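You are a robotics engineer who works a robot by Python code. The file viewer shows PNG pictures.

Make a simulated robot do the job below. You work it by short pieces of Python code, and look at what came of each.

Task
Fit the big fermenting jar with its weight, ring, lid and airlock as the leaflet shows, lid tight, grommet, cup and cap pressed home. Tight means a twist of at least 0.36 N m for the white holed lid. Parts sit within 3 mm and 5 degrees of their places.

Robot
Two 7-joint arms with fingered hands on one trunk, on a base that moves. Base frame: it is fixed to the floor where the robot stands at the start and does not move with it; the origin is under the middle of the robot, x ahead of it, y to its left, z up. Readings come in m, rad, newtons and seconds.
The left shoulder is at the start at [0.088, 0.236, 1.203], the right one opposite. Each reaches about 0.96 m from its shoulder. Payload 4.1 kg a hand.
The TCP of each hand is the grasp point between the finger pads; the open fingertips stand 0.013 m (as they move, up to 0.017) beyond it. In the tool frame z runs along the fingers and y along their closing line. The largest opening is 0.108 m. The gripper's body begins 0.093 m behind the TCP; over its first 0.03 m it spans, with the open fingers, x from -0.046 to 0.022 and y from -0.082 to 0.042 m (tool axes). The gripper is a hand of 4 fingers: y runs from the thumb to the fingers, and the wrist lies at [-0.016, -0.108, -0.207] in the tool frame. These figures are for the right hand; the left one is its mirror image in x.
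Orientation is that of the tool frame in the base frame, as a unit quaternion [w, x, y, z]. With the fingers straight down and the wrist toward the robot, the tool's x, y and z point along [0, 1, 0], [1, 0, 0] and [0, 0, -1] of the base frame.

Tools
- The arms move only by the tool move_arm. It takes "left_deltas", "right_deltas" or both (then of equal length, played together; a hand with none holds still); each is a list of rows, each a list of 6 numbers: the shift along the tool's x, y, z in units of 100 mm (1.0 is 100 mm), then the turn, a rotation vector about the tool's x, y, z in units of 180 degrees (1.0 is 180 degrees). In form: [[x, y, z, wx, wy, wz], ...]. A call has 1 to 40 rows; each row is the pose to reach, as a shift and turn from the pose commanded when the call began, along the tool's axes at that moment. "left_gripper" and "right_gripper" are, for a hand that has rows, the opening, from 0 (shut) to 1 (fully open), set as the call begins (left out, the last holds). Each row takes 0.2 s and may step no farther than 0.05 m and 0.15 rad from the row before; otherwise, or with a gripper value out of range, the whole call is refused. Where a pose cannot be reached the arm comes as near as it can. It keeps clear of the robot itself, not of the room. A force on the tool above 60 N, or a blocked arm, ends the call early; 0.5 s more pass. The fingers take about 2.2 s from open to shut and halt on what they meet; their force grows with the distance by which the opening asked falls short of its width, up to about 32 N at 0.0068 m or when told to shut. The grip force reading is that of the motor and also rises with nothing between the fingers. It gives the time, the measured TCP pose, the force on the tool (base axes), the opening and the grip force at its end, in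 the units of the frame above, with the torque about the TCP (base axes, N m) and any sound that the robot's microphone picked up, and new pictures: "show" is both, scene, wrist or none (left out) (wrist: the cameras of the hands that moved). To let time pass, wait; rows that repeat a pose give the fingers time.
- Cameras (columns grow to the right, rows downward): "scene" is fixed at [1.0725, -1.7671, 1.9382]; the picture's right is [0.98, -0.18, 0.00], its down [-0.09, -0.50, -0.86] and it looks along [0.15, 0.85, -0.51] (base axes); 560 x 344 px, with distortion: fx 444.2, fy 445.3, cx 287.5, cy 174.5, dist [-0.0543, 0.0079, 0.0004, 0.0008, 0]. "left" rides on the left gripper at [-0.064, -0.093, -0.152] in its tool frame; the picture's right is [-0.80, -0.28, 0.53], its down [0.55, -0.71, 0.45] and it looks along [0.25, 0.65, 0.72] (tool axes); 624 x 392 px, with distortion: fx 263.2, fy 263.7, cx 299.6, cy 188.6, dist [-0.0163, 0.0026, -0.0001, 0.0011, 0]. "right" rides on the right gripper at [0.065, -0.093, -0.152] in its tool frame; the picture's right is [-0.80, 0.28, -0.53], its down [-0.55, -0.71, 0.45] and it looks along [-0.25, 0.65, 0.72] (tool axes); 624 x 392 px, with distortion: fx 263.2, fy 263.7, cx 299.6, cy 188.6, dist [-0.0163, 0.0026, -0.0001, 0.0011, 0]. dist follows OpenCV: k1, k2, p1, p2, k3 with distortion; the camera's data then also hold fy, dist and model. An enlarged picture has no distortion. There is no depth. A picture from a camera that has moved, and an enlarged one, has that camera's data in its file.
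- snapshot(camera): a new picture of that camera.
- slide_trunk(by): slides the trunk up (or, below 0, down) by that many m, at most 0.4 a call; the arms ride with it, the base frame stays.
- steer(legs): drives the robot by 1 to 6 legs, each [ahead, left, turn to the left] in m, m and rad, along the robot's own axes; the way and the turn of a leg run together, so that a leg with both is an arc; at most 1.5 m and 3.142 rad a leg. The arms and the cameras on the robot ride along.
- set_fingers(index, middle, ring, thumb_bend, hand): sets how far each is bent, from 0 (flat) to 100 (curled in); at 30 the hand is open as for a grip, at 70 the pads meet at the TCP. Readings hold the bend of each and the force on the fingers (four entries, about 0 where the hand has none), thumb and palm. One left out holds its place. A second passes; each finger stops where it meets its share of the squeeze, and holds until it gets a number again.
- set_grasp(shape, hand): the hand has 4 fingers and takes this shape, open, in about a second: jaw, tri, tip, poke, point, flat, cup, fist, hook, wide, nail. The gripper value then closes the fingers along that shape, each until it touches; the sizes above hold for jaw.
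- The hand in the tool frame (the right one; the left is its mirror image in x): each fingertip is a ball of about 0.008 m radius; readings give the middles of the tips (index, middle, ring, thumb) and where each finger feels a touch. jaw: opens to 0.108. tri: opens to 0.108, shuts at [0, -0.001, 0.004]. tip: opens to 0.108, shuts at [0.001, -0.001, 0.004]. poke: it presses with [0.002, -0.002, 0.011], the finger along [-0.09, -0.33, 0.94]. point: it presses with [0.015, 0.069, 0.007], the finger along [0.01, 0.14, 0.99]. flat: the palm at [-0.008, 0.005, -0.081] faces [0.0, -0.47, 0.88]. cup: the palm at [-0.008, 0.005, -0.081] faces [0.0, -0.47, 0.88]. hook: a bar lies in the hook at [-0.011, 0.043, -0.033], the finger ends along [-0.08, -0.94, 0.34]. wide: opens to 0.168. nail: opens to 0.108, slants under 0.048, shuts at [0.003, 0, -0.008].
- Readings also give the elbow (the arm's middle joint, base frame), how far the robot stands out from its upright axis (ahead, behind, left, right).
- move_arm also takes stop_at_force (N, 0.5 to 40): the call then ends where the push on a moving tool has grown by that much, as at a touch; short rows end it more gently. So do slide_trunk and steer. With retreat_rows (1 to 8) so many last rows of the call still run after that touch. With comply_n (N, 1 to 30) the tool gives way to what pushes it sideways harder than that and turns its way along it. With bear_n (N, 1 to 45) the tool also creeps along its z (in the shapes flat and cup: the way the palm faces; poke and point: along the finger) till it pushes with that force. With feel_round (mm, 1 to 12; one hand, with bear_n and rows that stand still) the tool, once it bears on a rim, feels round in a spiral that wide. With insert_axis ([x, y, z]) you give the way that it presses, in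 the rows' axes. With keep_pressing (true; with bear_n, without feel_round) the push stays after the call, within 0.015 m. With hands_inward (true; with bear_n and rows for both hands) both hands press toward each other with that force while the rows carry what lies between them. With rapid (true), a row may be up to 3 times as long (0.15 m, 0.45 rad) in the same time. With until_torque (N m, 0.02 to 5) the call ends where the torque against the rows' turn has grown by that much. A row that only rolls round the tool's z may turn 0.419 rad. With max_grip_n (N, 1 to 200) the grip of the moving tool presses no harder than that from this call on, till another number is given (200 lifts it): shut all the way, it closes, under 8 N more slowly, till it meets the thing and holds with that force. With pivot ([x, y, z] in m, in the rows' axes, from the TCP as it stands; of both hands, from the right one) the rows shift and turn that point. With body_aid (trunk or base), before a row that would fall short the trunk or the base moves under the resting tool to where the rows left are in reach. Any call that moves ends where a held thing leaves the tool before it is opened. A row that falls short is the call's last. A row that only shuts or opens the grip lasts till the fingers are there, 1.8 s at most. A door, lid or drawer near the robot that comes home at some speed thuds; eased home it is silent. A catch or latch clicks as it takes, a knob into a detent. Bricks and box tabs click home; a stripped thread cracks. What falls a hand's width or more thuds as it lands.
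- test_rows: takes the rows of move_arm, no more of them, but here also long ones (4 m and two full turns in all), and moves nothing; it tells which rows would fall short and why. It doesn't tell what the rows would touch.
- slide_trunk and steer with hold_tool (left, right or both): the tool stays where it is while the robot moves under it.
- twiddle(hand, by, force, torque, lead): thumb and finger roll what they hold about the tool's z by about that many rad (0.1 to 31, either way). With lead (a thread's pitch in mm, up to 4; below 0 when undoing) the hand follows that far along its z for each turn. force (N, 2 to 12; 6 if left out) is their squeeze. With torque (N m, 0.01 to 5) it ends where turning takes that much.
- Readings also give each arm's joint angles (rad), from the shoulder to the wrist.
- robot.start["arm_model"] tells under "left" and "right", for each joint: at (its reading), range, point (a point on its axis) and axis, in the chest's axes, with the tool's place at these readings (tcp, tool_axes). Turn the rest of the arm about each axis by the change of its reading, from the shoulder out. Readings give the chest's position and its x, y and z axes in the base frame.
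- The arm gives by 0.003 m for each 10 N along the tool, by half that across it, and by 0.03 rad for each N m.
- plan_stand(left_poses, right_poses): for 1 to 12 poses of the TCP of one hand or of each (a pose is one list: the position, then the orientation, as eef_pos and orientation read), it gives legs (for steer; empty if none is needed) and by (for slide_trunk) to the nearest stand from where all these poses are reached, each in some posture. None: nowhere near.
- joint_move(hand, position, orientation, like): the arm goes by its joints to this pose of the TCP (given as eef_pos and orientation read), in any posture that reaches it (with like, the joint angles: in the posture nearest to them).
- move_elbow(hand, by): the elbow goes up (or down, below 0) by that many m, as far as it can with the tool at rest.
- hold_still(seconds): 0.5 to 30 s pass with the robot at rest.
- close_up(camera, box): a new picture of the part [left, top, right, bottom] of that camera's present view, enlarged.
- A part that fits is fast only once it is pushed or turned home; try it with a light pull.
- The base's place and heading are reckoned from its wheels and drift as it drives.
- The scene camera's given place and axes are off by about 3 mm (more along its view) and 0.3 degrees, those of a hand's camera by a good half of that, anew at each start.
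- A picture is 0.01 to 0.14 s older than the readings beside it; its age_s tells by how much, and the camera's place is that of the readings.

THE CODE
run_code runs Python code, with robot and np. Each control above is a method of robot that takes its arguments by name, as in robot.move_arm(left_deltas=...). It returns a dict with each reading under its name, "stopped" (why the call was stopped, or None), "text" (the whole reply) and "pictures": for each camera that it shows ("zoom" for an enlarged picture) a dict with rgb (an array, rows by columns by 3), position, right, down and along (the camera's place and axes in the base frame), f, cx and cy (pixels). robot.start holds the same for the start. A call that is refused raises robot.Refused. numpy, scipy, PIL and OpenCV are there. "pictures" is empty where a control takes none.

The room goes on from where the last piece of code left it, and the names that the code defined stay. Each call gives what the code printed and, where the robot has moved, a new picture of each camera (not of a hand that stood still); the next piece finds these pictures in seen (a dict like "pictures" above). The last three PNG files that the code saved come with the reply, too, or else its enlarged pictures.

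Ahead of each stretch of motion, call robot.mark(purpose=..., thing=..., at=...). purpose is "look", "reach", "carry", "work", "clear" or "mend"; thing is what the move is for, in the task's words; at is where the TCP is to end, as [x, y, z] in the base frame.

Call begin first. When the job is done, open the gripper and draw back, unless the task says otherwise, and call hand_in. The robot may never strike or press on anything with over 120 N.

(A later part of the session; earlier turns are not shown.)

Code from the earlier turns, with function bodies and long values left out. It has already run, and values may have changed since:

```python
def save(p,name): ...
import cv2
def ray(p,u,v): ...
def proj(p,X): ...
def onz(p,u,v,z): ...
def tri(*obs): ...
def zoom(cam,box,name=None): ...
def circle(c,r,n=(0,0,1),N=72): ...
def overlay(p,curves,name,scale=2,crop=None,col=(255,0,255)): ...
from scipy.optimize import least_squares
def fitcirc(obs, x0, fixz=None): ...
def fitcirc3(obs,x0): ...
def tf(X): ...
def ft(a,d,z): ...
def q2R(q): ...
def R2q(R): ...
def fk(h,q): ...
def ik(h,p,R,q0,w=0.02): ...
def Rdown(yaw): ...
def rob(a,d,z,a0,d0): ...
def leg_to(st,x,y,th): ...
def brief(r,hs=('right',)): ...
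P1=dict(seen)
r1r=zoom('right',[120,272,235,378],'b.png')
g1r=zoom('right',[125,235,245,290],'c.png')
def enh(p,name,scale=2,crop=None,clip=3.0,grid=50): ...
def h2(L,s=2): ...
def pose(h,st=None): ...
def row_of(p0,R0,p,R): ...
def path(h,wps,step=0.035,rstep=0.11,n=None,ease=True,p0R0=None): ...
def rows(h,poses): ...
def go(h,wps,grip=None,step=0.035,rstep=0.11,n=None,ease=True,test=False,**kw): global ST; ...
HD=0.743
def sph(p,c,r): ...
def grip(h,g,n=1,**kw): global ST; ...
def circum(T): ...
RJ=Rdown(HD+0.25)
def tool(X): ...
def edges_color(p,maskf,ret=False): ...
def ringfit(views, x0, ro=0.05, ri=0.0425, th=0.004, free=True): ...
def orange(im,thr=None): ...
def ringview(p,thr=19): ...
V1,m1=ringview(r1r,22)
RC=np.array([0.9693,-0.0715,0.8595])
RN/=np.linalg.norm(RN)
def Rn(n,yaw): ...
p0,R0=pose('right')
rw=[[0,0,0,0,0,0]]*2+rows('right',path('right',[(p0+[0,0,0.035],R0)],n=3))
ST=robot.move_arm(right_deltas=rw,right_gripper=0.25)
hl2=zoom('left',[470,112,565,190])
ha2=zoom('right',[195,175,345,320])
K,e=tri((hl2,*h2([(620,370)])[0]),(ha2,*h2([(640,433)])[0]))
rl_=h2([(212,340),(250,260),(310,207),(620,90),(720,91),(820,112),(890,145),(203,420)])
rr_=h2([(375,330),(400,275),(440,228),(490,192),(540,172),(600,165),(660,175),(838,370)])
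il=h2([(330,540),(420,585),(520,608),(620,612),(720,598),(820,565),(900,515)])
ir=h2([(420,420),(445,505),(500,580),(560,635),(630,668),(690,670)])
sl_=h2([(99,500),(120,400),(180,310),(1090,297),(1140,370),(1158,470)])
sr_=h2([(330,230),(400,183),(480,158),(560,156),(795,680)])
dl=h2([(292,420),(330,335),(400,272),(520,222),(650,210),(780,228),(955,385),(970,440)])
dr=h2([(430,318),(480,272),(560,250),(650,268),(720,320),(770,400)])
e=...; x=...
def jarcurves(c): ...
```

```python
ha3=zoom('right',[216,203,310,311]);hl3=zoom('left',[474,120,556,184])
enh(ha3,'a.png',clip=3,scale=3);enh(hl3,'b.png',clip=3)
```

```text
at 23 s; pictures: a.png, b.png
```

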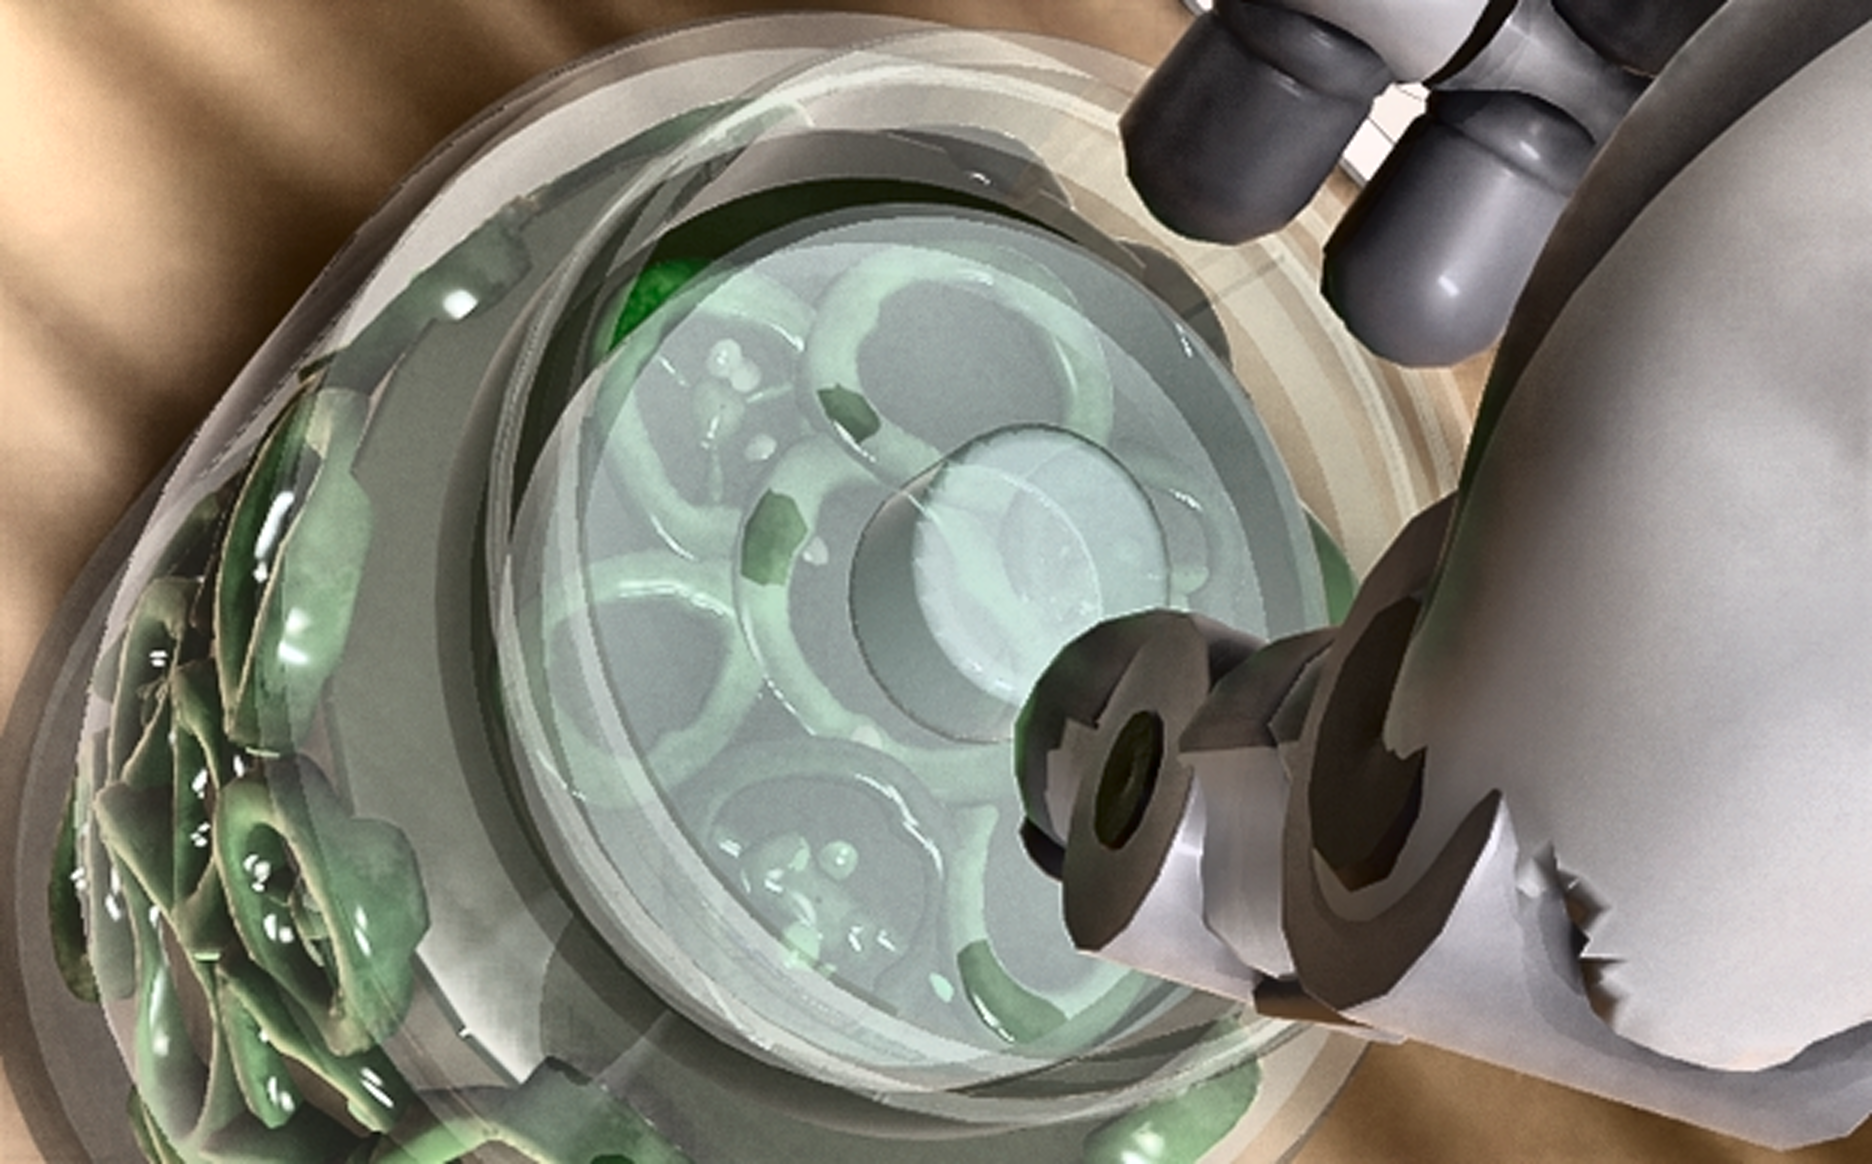

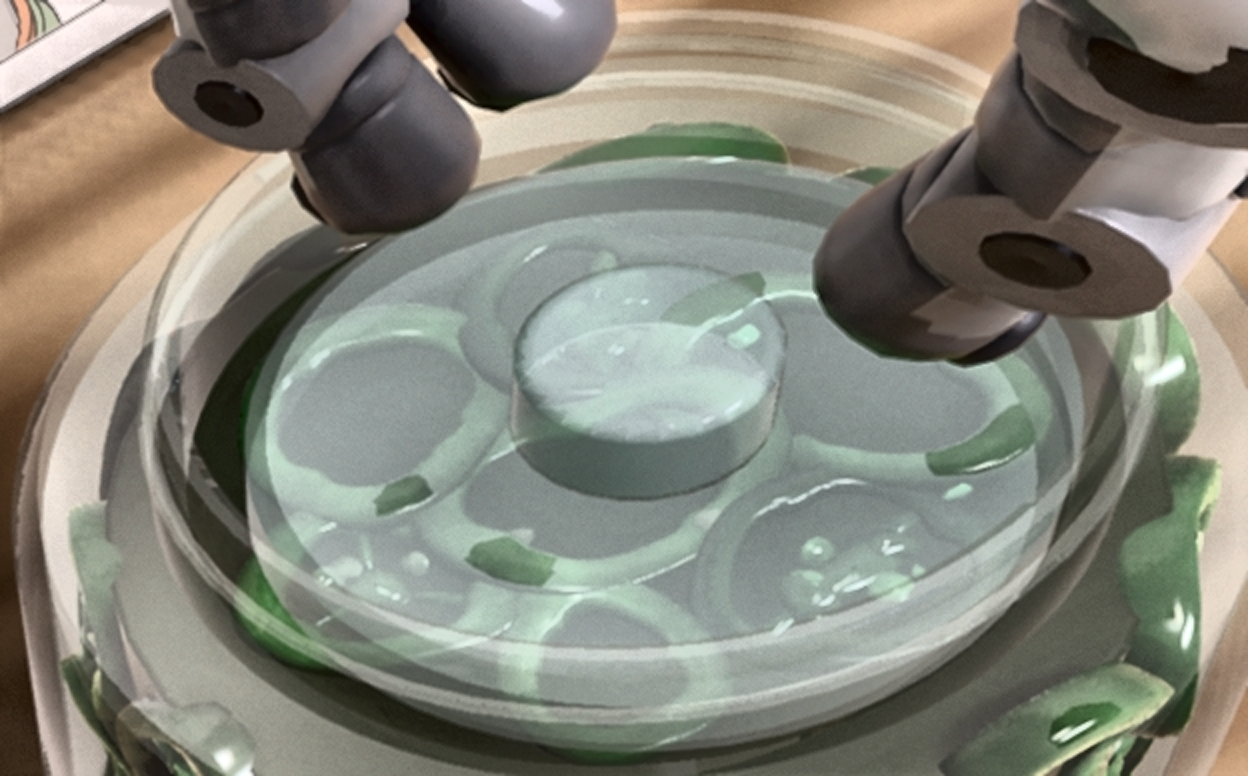

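```python
def F(pz,L,s,z,nm,r0=0.04):
    x,e=fitcirc([(pz,h2(L,s))],[0.941,0.208,z,r0],fixz=z);print(nm,x,np.abs(e).max());return x
F(ha3,[(583,560),(600,700),(660,850),(760,965),(880,1030),(1000,1058),(1100,1047),(1200,1003),(585,450),(605,340),(655,240),(740,150)],3,0.970,'R inner top')
F(ha3,[(800,62),(880,37),(980,31),(1080,46),(1140,68),(1450,370),(1468,410),(700,115)],3,0.9685,'R outer far')
F(ha3,[(437,620),(465,775),(540,905),(680,1050),(850,1128),(1000,1137),(445,500),(480,375)],3,0.946,'R neck foot outer')
F(ha3,[(660,235),(780,190),(880,178),(1000,205),(1080,242),(470,600),(497,745),(580,905)],3,0.946,'R neck foot inner')
F(ha3,[(700,275),(790,225),(900,203),(1020,215),(1130,275),(1220,365),(1295,490),(1322,600)],3,0.956,'R disc top',.034)
F(ha3,[(850,590),(870,680),(930,732),(980,741),(870,520)],3,0.957,'R knob foot',.011)
F(ha3,[(940,458),(990,430),(1050,426),(1120,465),(1165,540),(1170,590),(915,560),(935,635),(1000,695)],3,0.969,'R knob top',.011)
F(hl3,[(190,455),(260,540),(380,605),(520,640),(640,648),(780,632),(900,592),(1000,535),(1075,465),(1115,390)],2,0.970,'L inner top')
F(hl3,[(143,345),(180,250),(270,153),(620,12),(750,12),(870,38),(980,88),(1167,320),(141,420)],2,0.9685,'L outer far')
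F(hl3,[(248,440),(280,335),(370,245),(470,195),(600,160),(720,156),(850,180),(1045,320),(1083,420)],2,0.956,'L disc top',.034)
F(hl3,[(513,370),(550,300),(660,262),(750,283),(787,345),(740,418),(640,442),(550,422)],2,0.969,'L knob top',.011);
```

```text
R inner top [0.9369 0.2087 0.97   0.0354] 1.1
R outer far [0.9397 0.2085 0.9685 0.042 ] 0.1
R neck foot outer [0.9421 0.2115 0.946  0.0419] 0.4
R neck foot inner [0.9392 0.2102 0.946  0.0363] 0.3
R disc top [0.9382 0.2077 0.956  0.0328] 0.4
R knob foot [0.9377 0.207  0.957  0.0103] 0.2
R knob top [0.938  0.2072 0.969  0.0107] 0.4
L inner top [0.9409 0.2083 0.97   0.0386] 0.3
L outer far [0.9404 0.2087 0.9685 0.041 ] 1.1
L disc top [0.938  0.2061 0.956  0.0339] 0.5
L knob top [0.938  0.2058 0.969  0.011 ] 0.3
at 23 s; pictures: none, as the robot has not moved
```

```python
robot.mark(purpose='mend',thing='glass weight',at=[0.940,0.2095,0.9705])
go('right',[([0.9395,0.2085,0.990],RJ),([0.9398,0.2090,0.9708],RJ)],n=4)
grip('right',0,max_grip_n=9)
def chkw():
    a=zoom('left',[474,120,556,184]);
    overlay(enh(a,'b.png',clip=3),[circle([0.9395,0.2085,0.956],0.0339),circle([0.9407,0.2085,0.970],0.0386)],'b.png');return a
hl4=chkw()
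```

```text
t 23.9 stopped: None
right pos [0.9407, 0.2103, 0.9729] q [0.002, 0.284, 0.959, 0.007] F [-0.5, -0.5, 6.6] T [0.13, -0.17, 0.0] w 0.0287 gf 0.0 ff [0.0, 5.8, 0.0, 0.1, 0.2, 0.0] joints [1.37, 0.403, -1.012, 1.405, -2.307, 1.379, -2.19]
t 25.6 stopped: None
right pos [0.9409, 0.208, 0.9709] q [0.002, 0.285, 0.959, 0.002] F [0.1, -0.5, 0.6] T [0.0, -0.01, 0.01] w 0.0155 gf 6.1 ff [1.8, 1.9, 0.2, 0.0, 4.3, 0.0] joints [1.368, 0.403, -1.014, 1.401, -2.304, 1.381, -2.192]
[[0.0096, 0.0109, 0.0047], [-0.0083, 0.011, 0.0041], [-0.0271, -0.0074, -0.065], [-0.0004, -0.0198, 0.0029]]
at 26 s; pictures: scene, right, b.png
```

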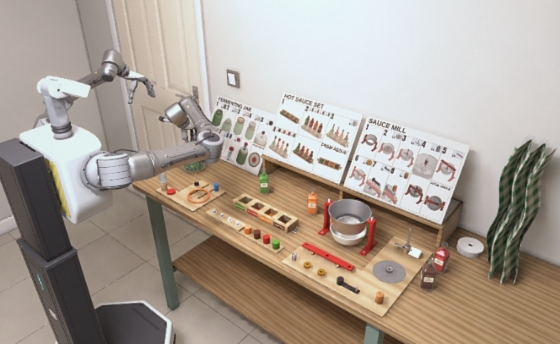

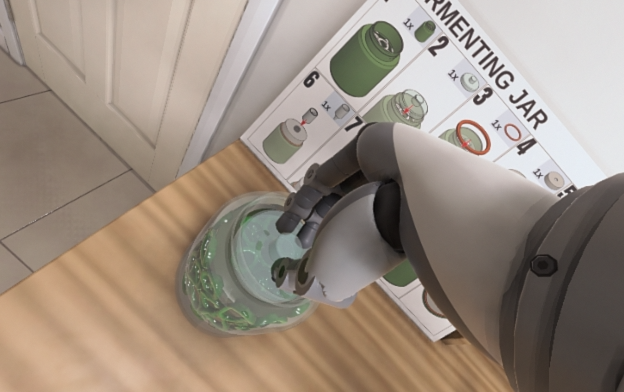

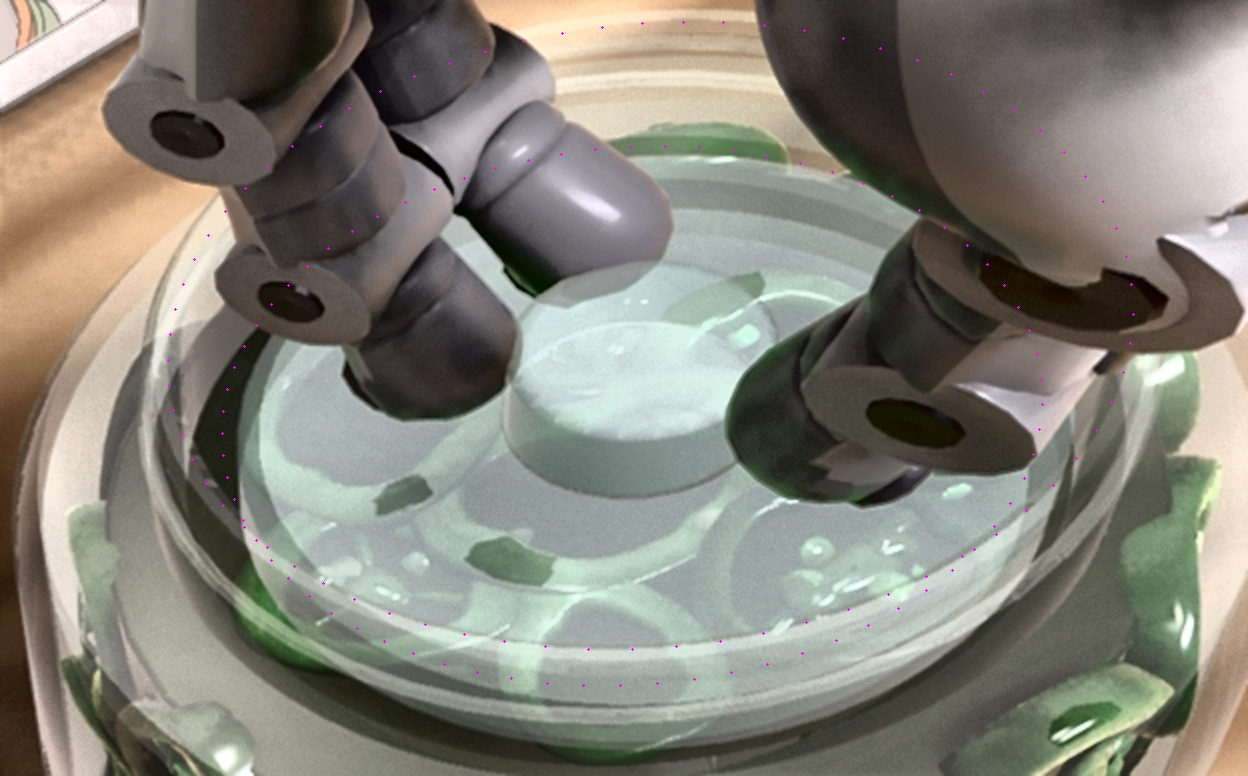

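```python
p0,R0=pose('right')
go('right',[(p0+[0.0016,0.0018,0],R0)],n=2)
hl4=chkw();print(ST['right_fingertips'])
```

```text
t 26.5 stopped: None
right pos [0.9434, 0.2112, 0.9701] q [0.002, 0.285, 0.959, 0.002] F [-0.5, -0.7, 1.5] T [0.03, -0.03, -0.04] w 0.0139 gf 7.2 ff [3.3, 2.8, 0.0, 0.0, 6.7, 0.0] joints [1.368, 0.4, -1.014, 1.389, -2.304, 1.374, -2.201]
[[0.0088, 0.0112, 0.0043], [-0.0095, 0.0098, 0.0043], [-0.027, -0.004, -0.0717], [-0.0004, -0.0198, 0.0029]]
at 27 s; pictures: scene, b.png
```

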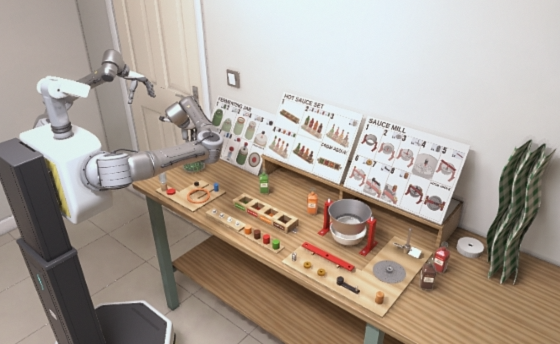

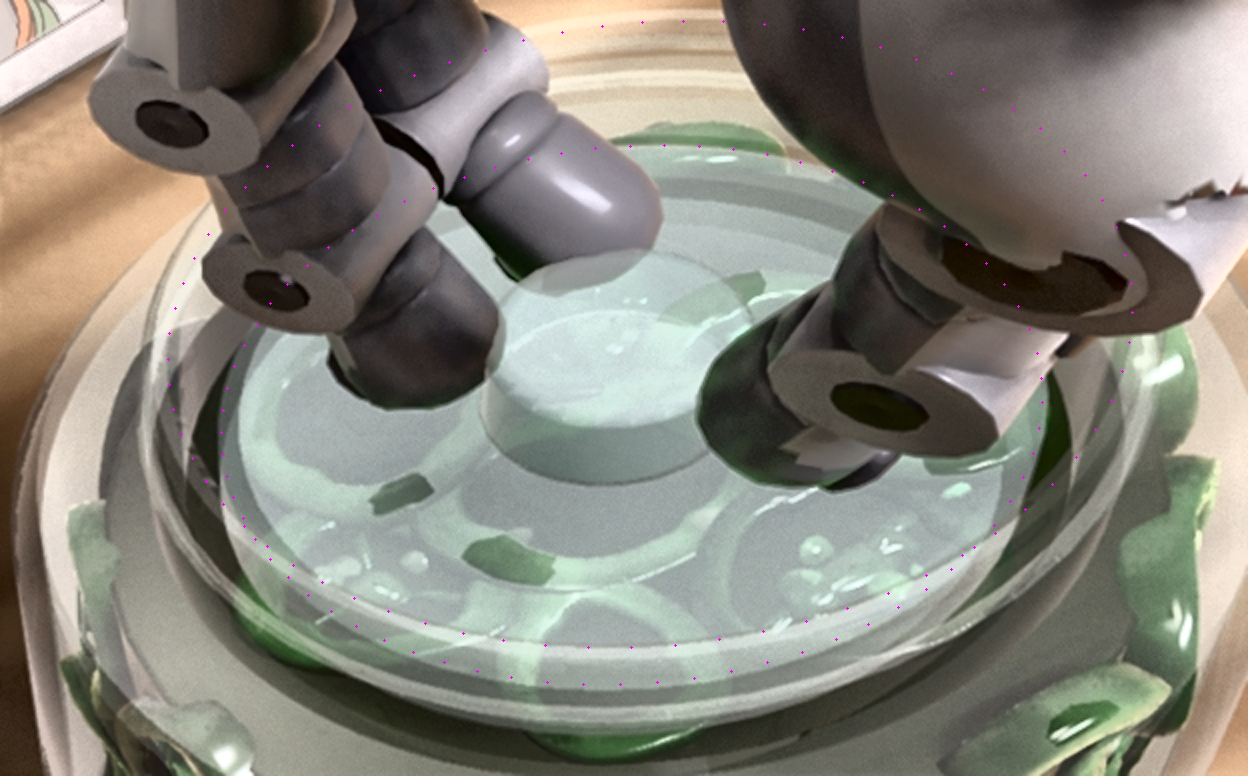

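```python
bd=ST['right_bend'];print(bd)
robot.mark(purpose='clear',thing='glass weight',at=[0.943,0.211,1.0])
ST=robot.set_fingers(index=bd[0]-4,middle=bd[1]-4,thumb_bend=bd[3]-4,hand='right');brief(ST);print(ST['right_fingertips'])
p0,R0=pose('right')
go('right',[(p0+[0.0005,0.0005,0.03],R0)],n=3)
hl4=chkw()
```

```text
[68.0, 69.0, 100.0, 61.0]
t 27.7 stopped: None
right pos [0.9448, 0.2104, 0.9701] q [0.002, 0.284, 0.959, 0.004] F [-1.7, -3.3, 2.2] T [0.05, -0.11, -0.01] w 0.0288 gf 1.9 ff [0.1, 4.2, 0.0, 0.1, 0.1, 0.1] joints [1.368, 0.401, -1.014, 1.393, -2.306, 1.375, -2.197]
[[0.0093, 0.0162, 0.0039], [-0.0101, 0.0122, 0.0022], [-0.027, -0.004, -0.0717], [-0.0018, -0.0272, 0.003]]
t 28.8 stopped: None
right pos [0.9449, 0.2124, 0.9991] q [0.002, 0.285, 0.959, 0.002] F [-0.3, -0.7, 0.4] T [0.0, -0.06, 0.01] w 0.0299 gf 0.1 ff [0.0, 0.0, 0.1, 0.0, 0.1, 0.0] joints [1.401, 0.407, -0.979, 1.389, -2.276, 1.414, -2.22]
at 29 s; pictures: scene, right, b.png
```

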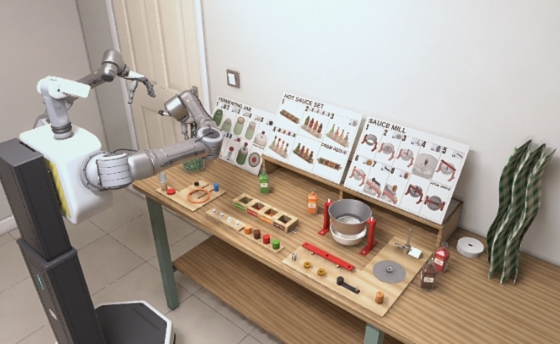

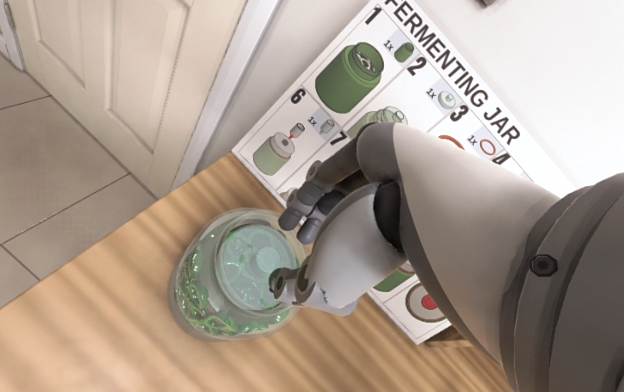

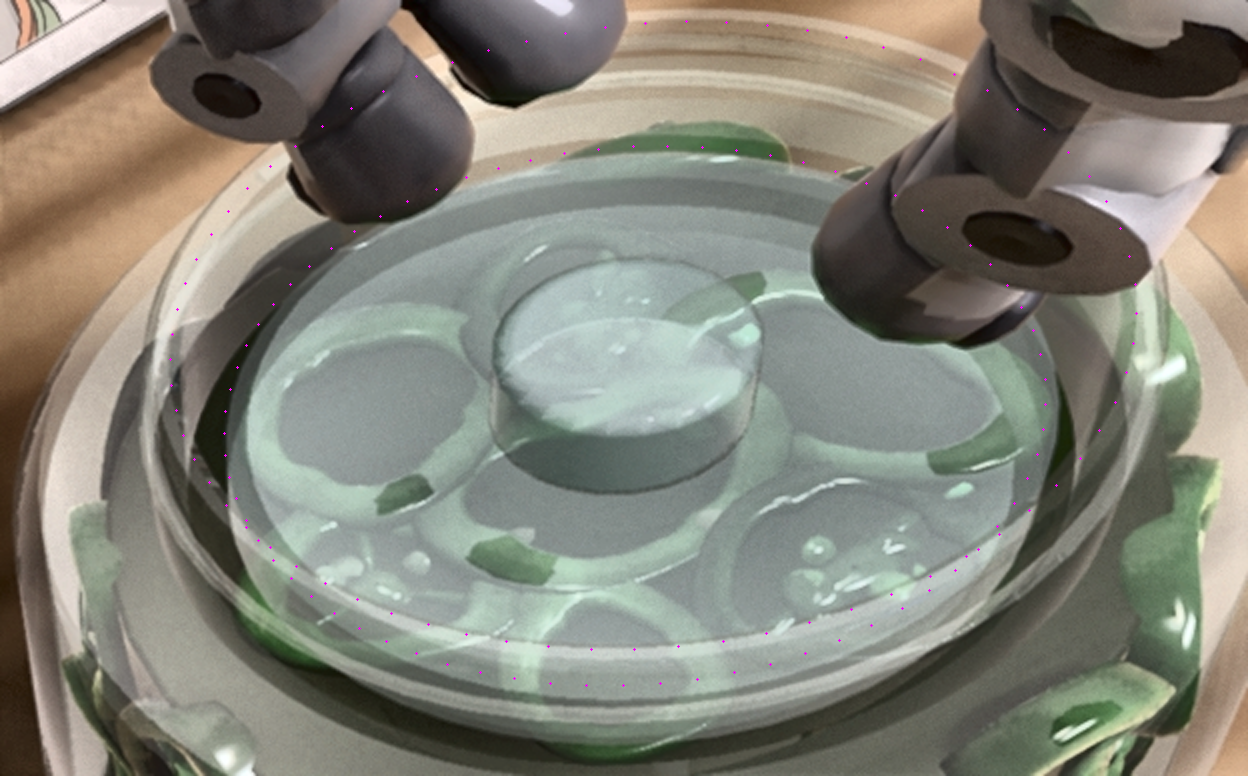

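```python
RG=Rn(RN,-0.03)
robot.mark(purpose='reach',thing='ring',at=(RC+RN*0.003).tolist())
p0,_=pose('right')
go('right',[(p0*0.8+RC*0.2+[0,0,0.05],Rdown(0.82)),(p0*0.25+RC*0.75+[0,0,0.075],Rn([0,-0.05,1],0.2)),(RC+RN*0.03,RG)],grip=1.0)
print(ST['right_fingertips'])
sj=zoom('scene',[178,142,206,166]);enh(sj,'b.png')
r2=zoom('right',[190,160,360,340],'a.png')
```

```text
t 32.1 stopped: None
right pos [0.9666, -0.0742, 0.8891] q [-0.031, 0.717, 0.695, 0.038] F [-0.4, -0.1, -0.2] T [-0.02, -0.01, 0.01] w 0.1049 gf 0.0 ff [0.0, 0.0, 0.1, 0.1, 0.1, 0.0] joints [1.454, 0.777, -1.531, 2.131, -2.178, 1.768, -0.667]
[[0.0093, 0.0607, 0.0041], [-0.0107, 0.061, 0.0036], [-0.0269, -0.0078, -0.0604], [-0.0074, -0.0613, 0.0026]]
at 32 s; pictures: scene, right, b.png, a.png
```

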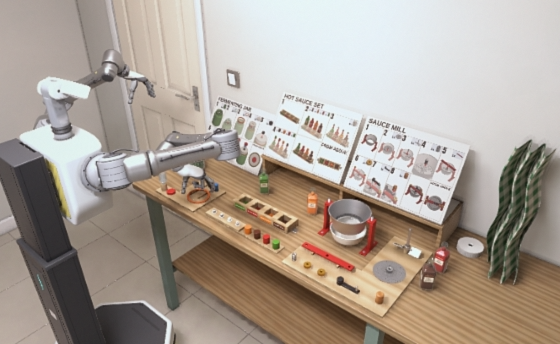

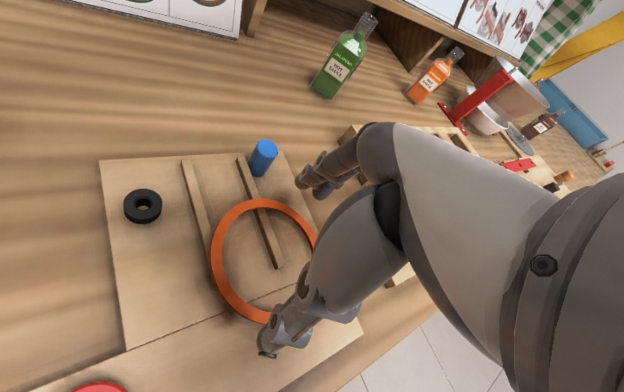

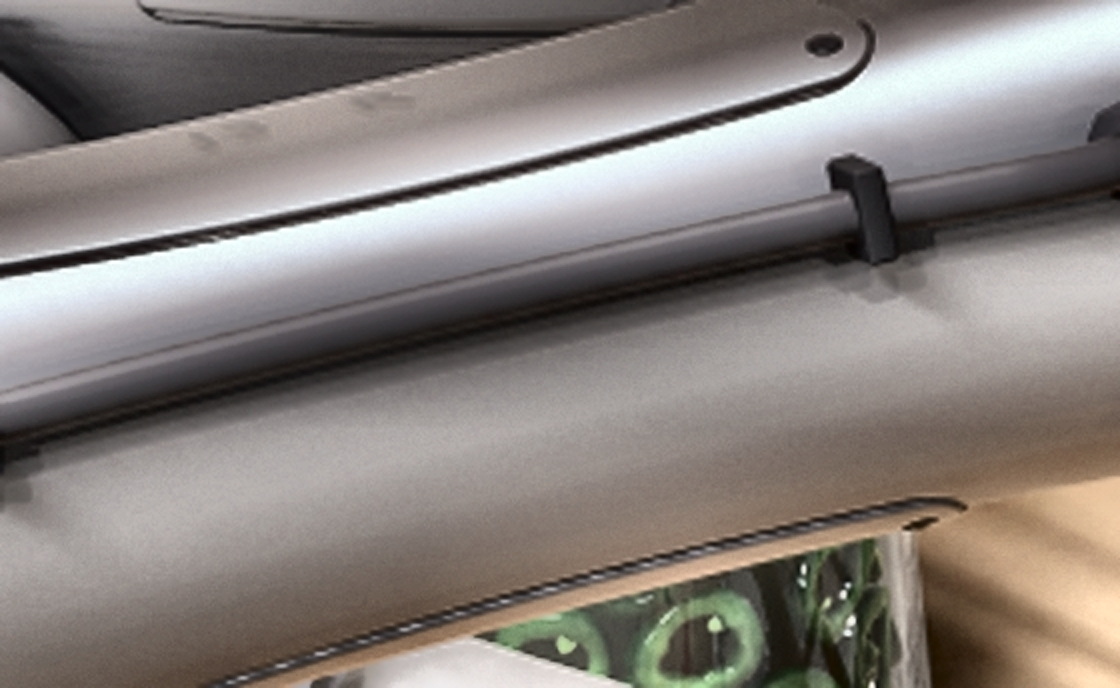

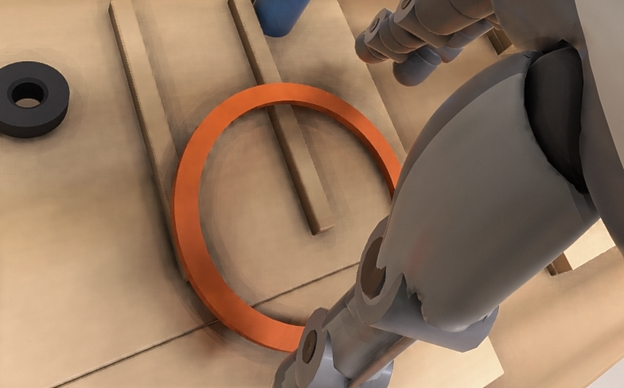

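```python
def ringview2(p,c,n,thr=24,ro=0.049,ri=0.0418):
    cs,m=edges_color(p,lambda im:orange(im,thr))
    pts=np.vstack([c_ for c_ in cs if len(c_)>100])
    im=np.asarray(p['rgb']).astype(np.uint8);hsv=cv2.cvtColor(im,cv2.COLOR_RGB2HSV)
    gray=cv2.dilate(cv2.morphologyEx((hsv[...,1]<45).astype(np.uint8),cv2.MORPH_OPEN,np.ones((3,3),np.uint8)),np.ones((9,9),np.uint8))
    out=[];inn=[]
    for q in pts[::6]:
        if gray[int(q[1]),int(q[0])] or min(q)<3 or q[0]>im.shape[1]-4 or q[1]>im.shape[0]-4: continue
        a,d=ray(p,*q);X=a+d*((c-0.002*n-a)@n)/(d@n);r=np.linalg.norm(X-c)
        if abs(r-0.0454)>0.012: continue
        # side by stepping outwards
        uv=proj(p,c+(X-c)*(1+0.0012/r))[0]-proj(p,X)[0];uv=q+uv/np.linalg.norm(uv)*3
        iu,iv=int(round(uv[0])),int(round(uv[1]))
        if not(0<=iv<m.shape[0] and 0<=iu<m.shape[1]): continue
        (inn if m[iv,iu] else out).append(q)
    return (p,np.array(out),np.array(inn))
V2=ringview2(r2,RC,RN);print(len(V2[1]),len(V2[2]))
print(ringfit([V2],np.r_[RC,-0.01,-0.1],ro=0.049,ri=0.0418,free=False))
x,e=ringfit([V1,V2],np.r_[RC,-0.01,-0.1],ro=0.049,ri=0.0418);print(x,e)
pp,RR=pose('right');print(tool(x[:3]))
print('grom',tri((seen['right'],143.5,204),(g1r,127,132)),'rail end',tri((r2,319,228),(r1r,309,222)),'board corner',tri((seen['right'],99.5,160),(P1['right'],154.5,219)))
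n_=np.array([x[3],x[4],1]);overlay(r2,[circle(x[:3],x[5],n_),circle(x[:3],x[6],n_)],'a.png')
gz=zoom('right',[110,175,175,235],'b.png')
```

```text
89 71
(array([ 0.9696, -0.0725,  0.8547, -0.0338, -0.116 ]), 1.0640703839746846)
[ 0.9699 -0.072   0.8525 -0.0264 -0.1048  0.0494  0.0417 -0.0011] 0.8247088529207266
[-0.0012  0.0029  0.0367]
grom (array([0.9604, 0.0302, 0.8539]), [0.001, 0.001]) rail end (array([ 0.967 , -0.0825,  0.8452]), [0.0003, 0.0003]) board corner (array([0.9788, 0.076 , 0.8473]), [0.0005, 0.0005])
at 32 s; pictures: a.png, b.png
```

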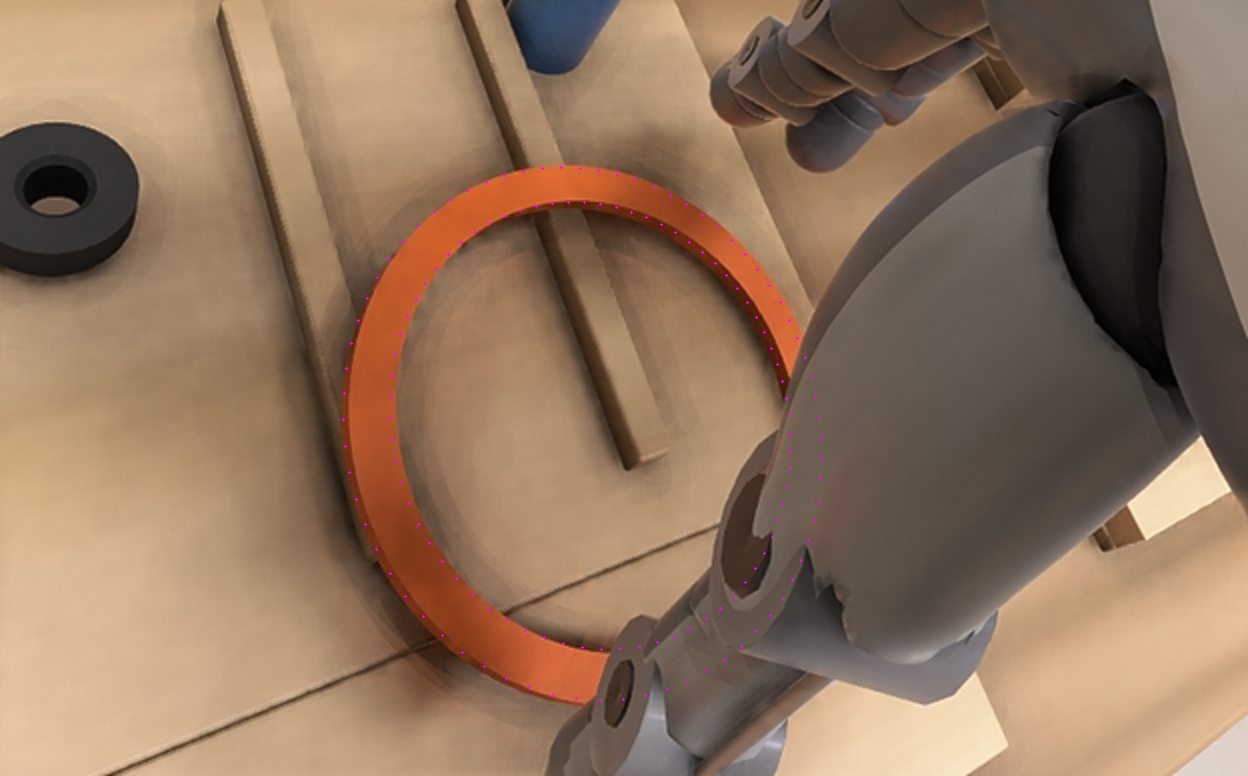

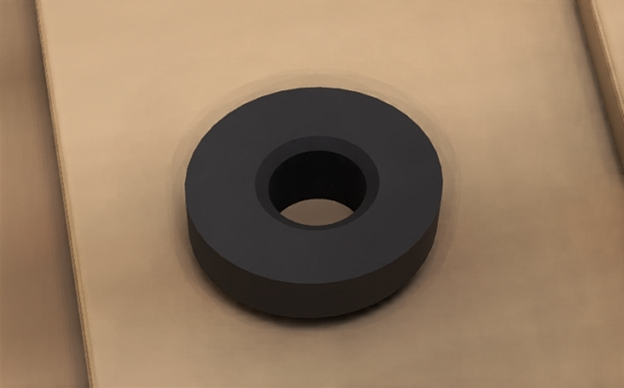

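```python
oo=h2([(383,270),(450,200),(530,169),(600,167),(680,198),(750,260),(800,335),(351,420),(365,490),(400,570),(460,645),(530,685)])
ii=h2([(397,420),(410,320),(450,255),(510,213),(570,201),(640,213),(710,260),(770,330),(415,510),(460,580),(520,630),(590,652)])
def topfit(p,oo,ii,x0,ro=0.049,ri=0.0418):
    def res(x):
        n=np.array([x[3],x[4],1.]);n/=np.linalg.norm(n);o=[]
        for pts,r in ((oo,ro),(ii,x[5])):
            for q in pts:
                a,d=ray(p,*q);X=a+d*((x[:3]-a)@n)/(d@n);o.append((np.linalg.norm(X-x[:3])-r)*1000)
        return np.array(o)
    s=least_squares(res,np.r_[x0,ri],x_scale=[.001]*3+[.02]*2+[.001]);return s.x,np.round(s.fun,1)
for ro in (0.0485,0.049,0.05): print(topfit(r2,oo,ii,np.r_[RC,-0.01,-0.1],ro=ro))
```

```text
(array([ 0.9668, -0.0716,  0.8602,  0.0176, -0.1223,  0.0412]), array([ 0.4,  0.1, -0. ,  0.6,  0.4, -0.3,  0.2, -0.1, -0.5, -0.4, -0. ,
       -0.4, -0.1, -0.1, -0.1, -0.1, -0.2, -0.1, -1. ,  0.5,  0.6,  0.4,
        0.4, -0.2]))
(array([ 0.9677, -0.0721,  0.8583,  0.0176, -0.1223,  0.0416]), array([ 0.4,  0.1, -0. ,  0.6,  0.4, -0.3,  0.2, -0.1, -0.5, -0.5, -0. ,
       -0.4, -0.1, -0.1, -0.1, -0.1, -0.2, -0.1, -1. ,  0.5,  0.6,  0.4,
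        0.4, -0.2]))
(array([ 0.9696, -0.073 ,  0.8544,  0.0176, -0.1223,  0.0425]), array([ 0.4,  0.1, -0. ,  0.6,  0.4, -0.3,  0.2, -0.1, -0.5, -0.5, -0. ,
       -0.4, -0.1, -0.1, -0.1, -0.1, -0.2, -0.1, -1. ,  0.5,  0.6,  0.5,
        0.4, -0.2]))
at 32 s; pictures: none, as the robot has not moved
```

```python
RC=np.array([0.9680,-0.0720,0.858]);RN=np.array([-0.012,-0.10,1]);RN/=np.linalg.norm(RN)
RG=Rn(RN,-0.03)
tg=RC-RG@np.array([-0.0035,0,0])
go('right',[(tg+RN*0.014,RG),(tg+RN*0.0005,RG)],step=0.007,ease=False,stop_at_force=2)
print(ST.get('right_touch'),ST['right_fingertips'])
r2=zoom('right',[200,160,360,370],'a.png');s2=zoom('scene',[180,175,222,210],'b.png')
```

```text
t 34.2 stopped: stopped in row 5 (right hand): the force on the tool changed by as much as was asked; the commanded pose now lies on the row's line, as far along as the tool got
right pos [0.9693, -0.0688, 0.8624] q [-0.033, 0.716, 0.696, 0.04] F [0.1, -0.5, -0.5] T [-0.04, -0.01, -0.02] w 0.105 gf 0.1 ff [0.1, 0.1, 0.1, 0.0, 0.1, 0.0] joints [1.414, 0.747, -1.56, 2.094, -2.238, 1.74, -0.658]
None [[0.0093, 0.0607, 0.0041], [-0.0098, 0.0625, 0.0038], [-0.0269, -0.0078, -0.0604], [-0.0074, -0.0613, 0.0026]]
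at 34 s; pictures: scene, right, a.png, b.png
```

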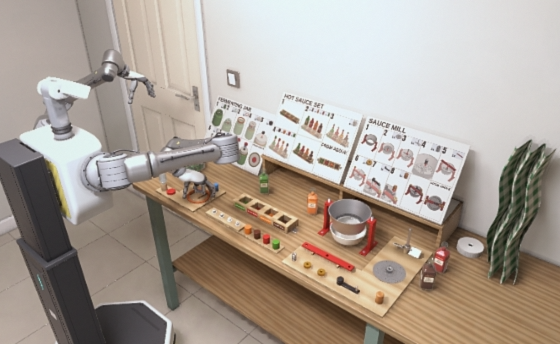

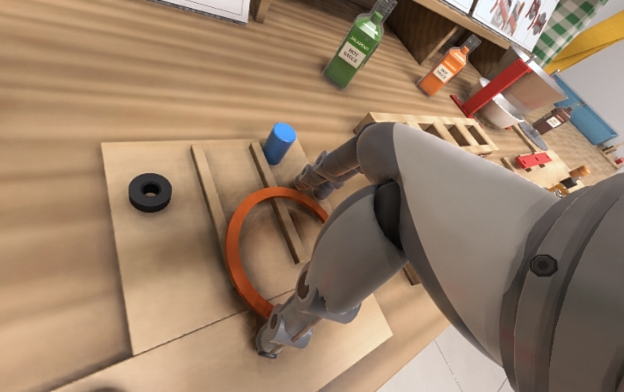

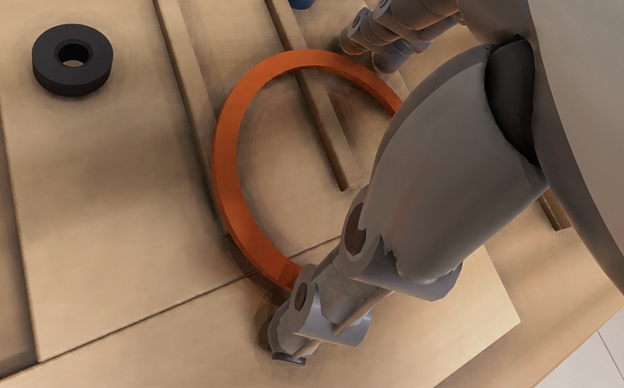

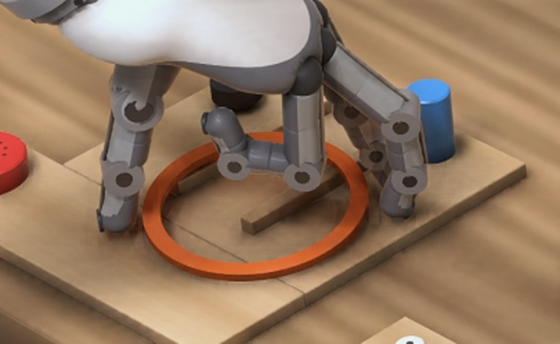

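```python
ST=robot.move_arm(right_deltas=[[0,0,0.006,0,0,0]]*6,right_gripper=0.0,max_grip_n=10);brief(ST);print(ST.get('right_touch'),ST['right_fingertips'])
r2=zoom('right',[200,160,360,370],'a.png');s2=zoom('scene',[180,175,222,210],'b.png')
```

```text
t 36.1 stopped: None
right pos [0.9691, -0.0686, 0.8624] q [-0.033, 0.716, 0.696, 0.04] F [-1.6, -0.9, 1.4] T [0.0, -0.02, -0.03] w 0.1 gf 10.2 ff [0.5, 7.4, 0.0, 0.0, 7.8, 0.0] joints [1.414, 0.747, -1.56, 2.093, -2.238, 1.74, -0.658]
[[0.0071, 0.0467, 0.004], [-0.0099, 0.0478, 0.0057], None, [-0.0066, -0.0508, 0.0038]] [[0.009, 0.0537, 0.0052], [-0.0107, 0.0526, 0.0038], [-0.0271, -0.008, -0.0659], [-0.0067, -0.0572, 0.0027]]
at 36 s; pictures: scene, right, a.png, b.png
```

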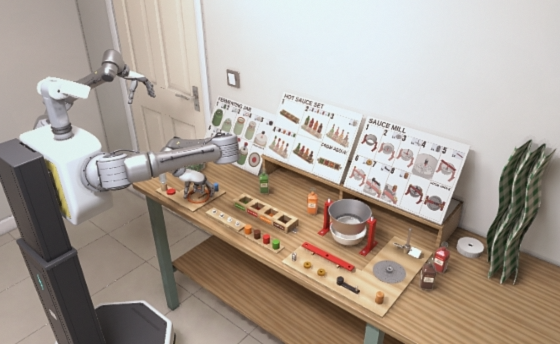

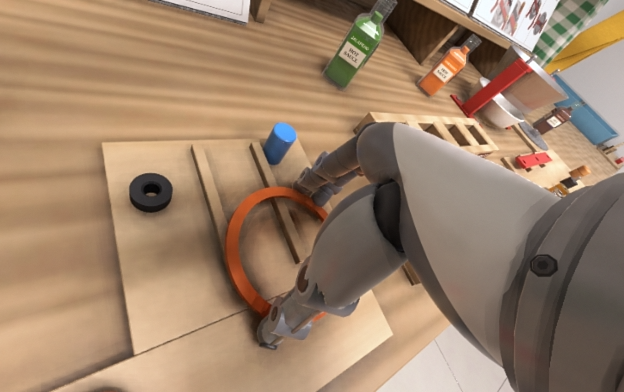

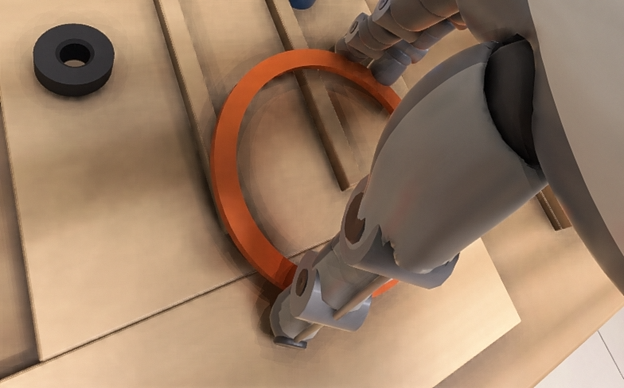

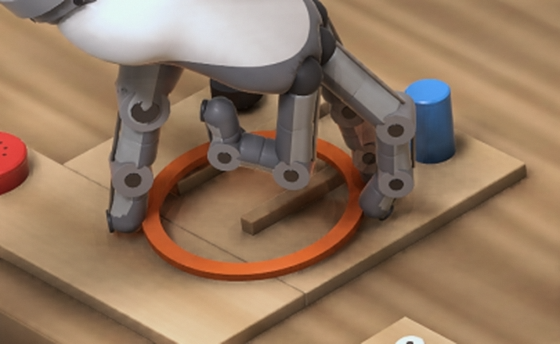

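```python
robot.mark(purpose='carry',thing='ring',at=[0.941,0.208,0.952])
p0,R0=pose('right')
go('right',[(p0+RN*0.03,R0)],n=4);print(ST.get('right_touch'),ST['right_fingertips'])
r3=zoom('right',[200,160,360,370],'a.png');s2=zoom('scene',[178,168,222,210],'b.png')
```

```text
t 37.4 stopped: None
right pos [0.9703, -0.0732, 0.889] q [-0.034, 0.716, 0.696, 0.04] F [0.2, 0.0, -0.3] T [0.0, 0.0, -0.01] w 0.0996 gf 10.1 ff [0.5, 6.8, 0.0, 0.1, 7.2, 0.0] joints [1.456, 0.778, -1.529, 2.129, -2.182, 1.763, -0.667]
[[0.0073, 0.047, 0.0034], [-0.0099, 0.0473, 0.0042], None, [-0.0065, -0.0506, 0.0047]] [[0.009, 0.0537, 0.0052], [-0.0107, 0.0526, 0.0038], [-0.0269, -0.0036, -0.0707], [-0.0067, -0.0572, 0.0027]]
at 37 s; pictures: scene, right, a.png, b.png
```

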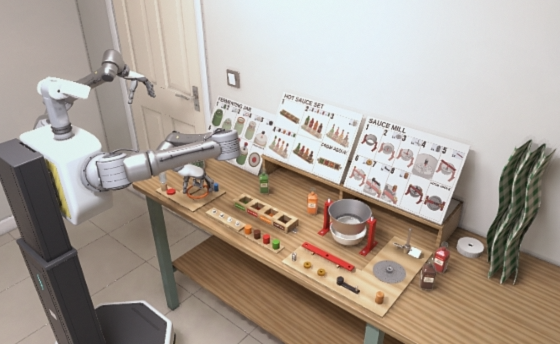

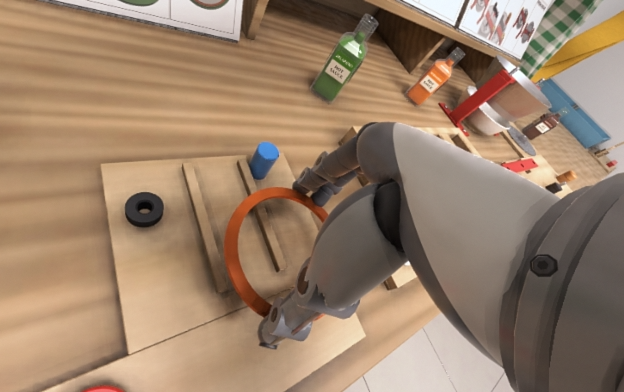

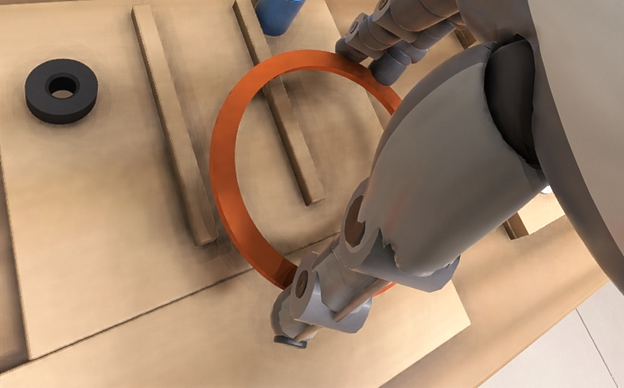

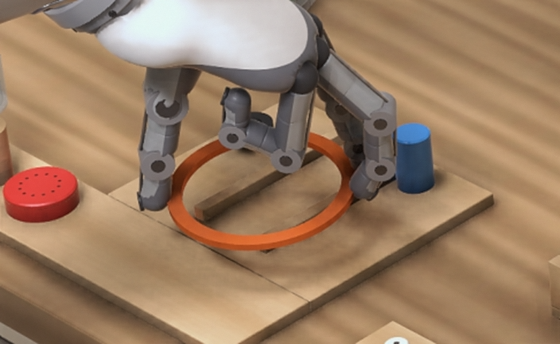

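```python
offr=np.array([-0.0038,-0.0016,0.004])
RJ=Rdown(HD+0.12)
JAR=np.array([0.9408,0.2084,0.970])
tgt=JAR-RJ@np.array([offr[0],offr[1],0])
p0,R0=pose('right')
go('right',[(p0+[-0.003,0.015,0.07],Rn([0,-0.06,1],0.12)),(p0*0.5+tgt*0.5+[0,0,0.085],Rdown(0.52)),(tgt+[0,-0.008,0.042],RJ),(tgt+[0,0,0.016],RJ)],step=0.03,rstep=0.09)
print(ST.get('right_touch'))
ha=zoom('right',[195,165,365,365]);hl=zoom('left',[455,100,580,195])
pp,RR=pose('right')
cur=[circle([JAR[0],JAR[1],0.9685],0.041),circle(pp+RR@(offr-[0,0,0.002]),0.049,RR[:,2])]
overlay(enh(ha,'a.png',clip=2),cur,'a.png');overlay(enh(hl,'b.png',clip=2),cur,'b.png')
```

```text
t 41.1 stopped: None
right pos [0.9384, 0.214, 0.9874] q [-0.001, 0.347, 0.938, -0.002] F [0.1, -0.3, 0.0] T [-0.01, -0.01, -0.01] w 0.0997 gf 10.1 ff [1.0, 6.7, 0.0, 0.0, 6.4, 0.1] joints [1.663, 0.44, -1.396, 1.344, -2.028, 1.227, -1.906]
[[0.0068, 0.0456, 0.0054], [-0.0095, 0.0464, 0.0039], None, [-0.0076, -0.0522, 0.0058]]
at 41 s; pictures: scene, right, a.png, b.png
```

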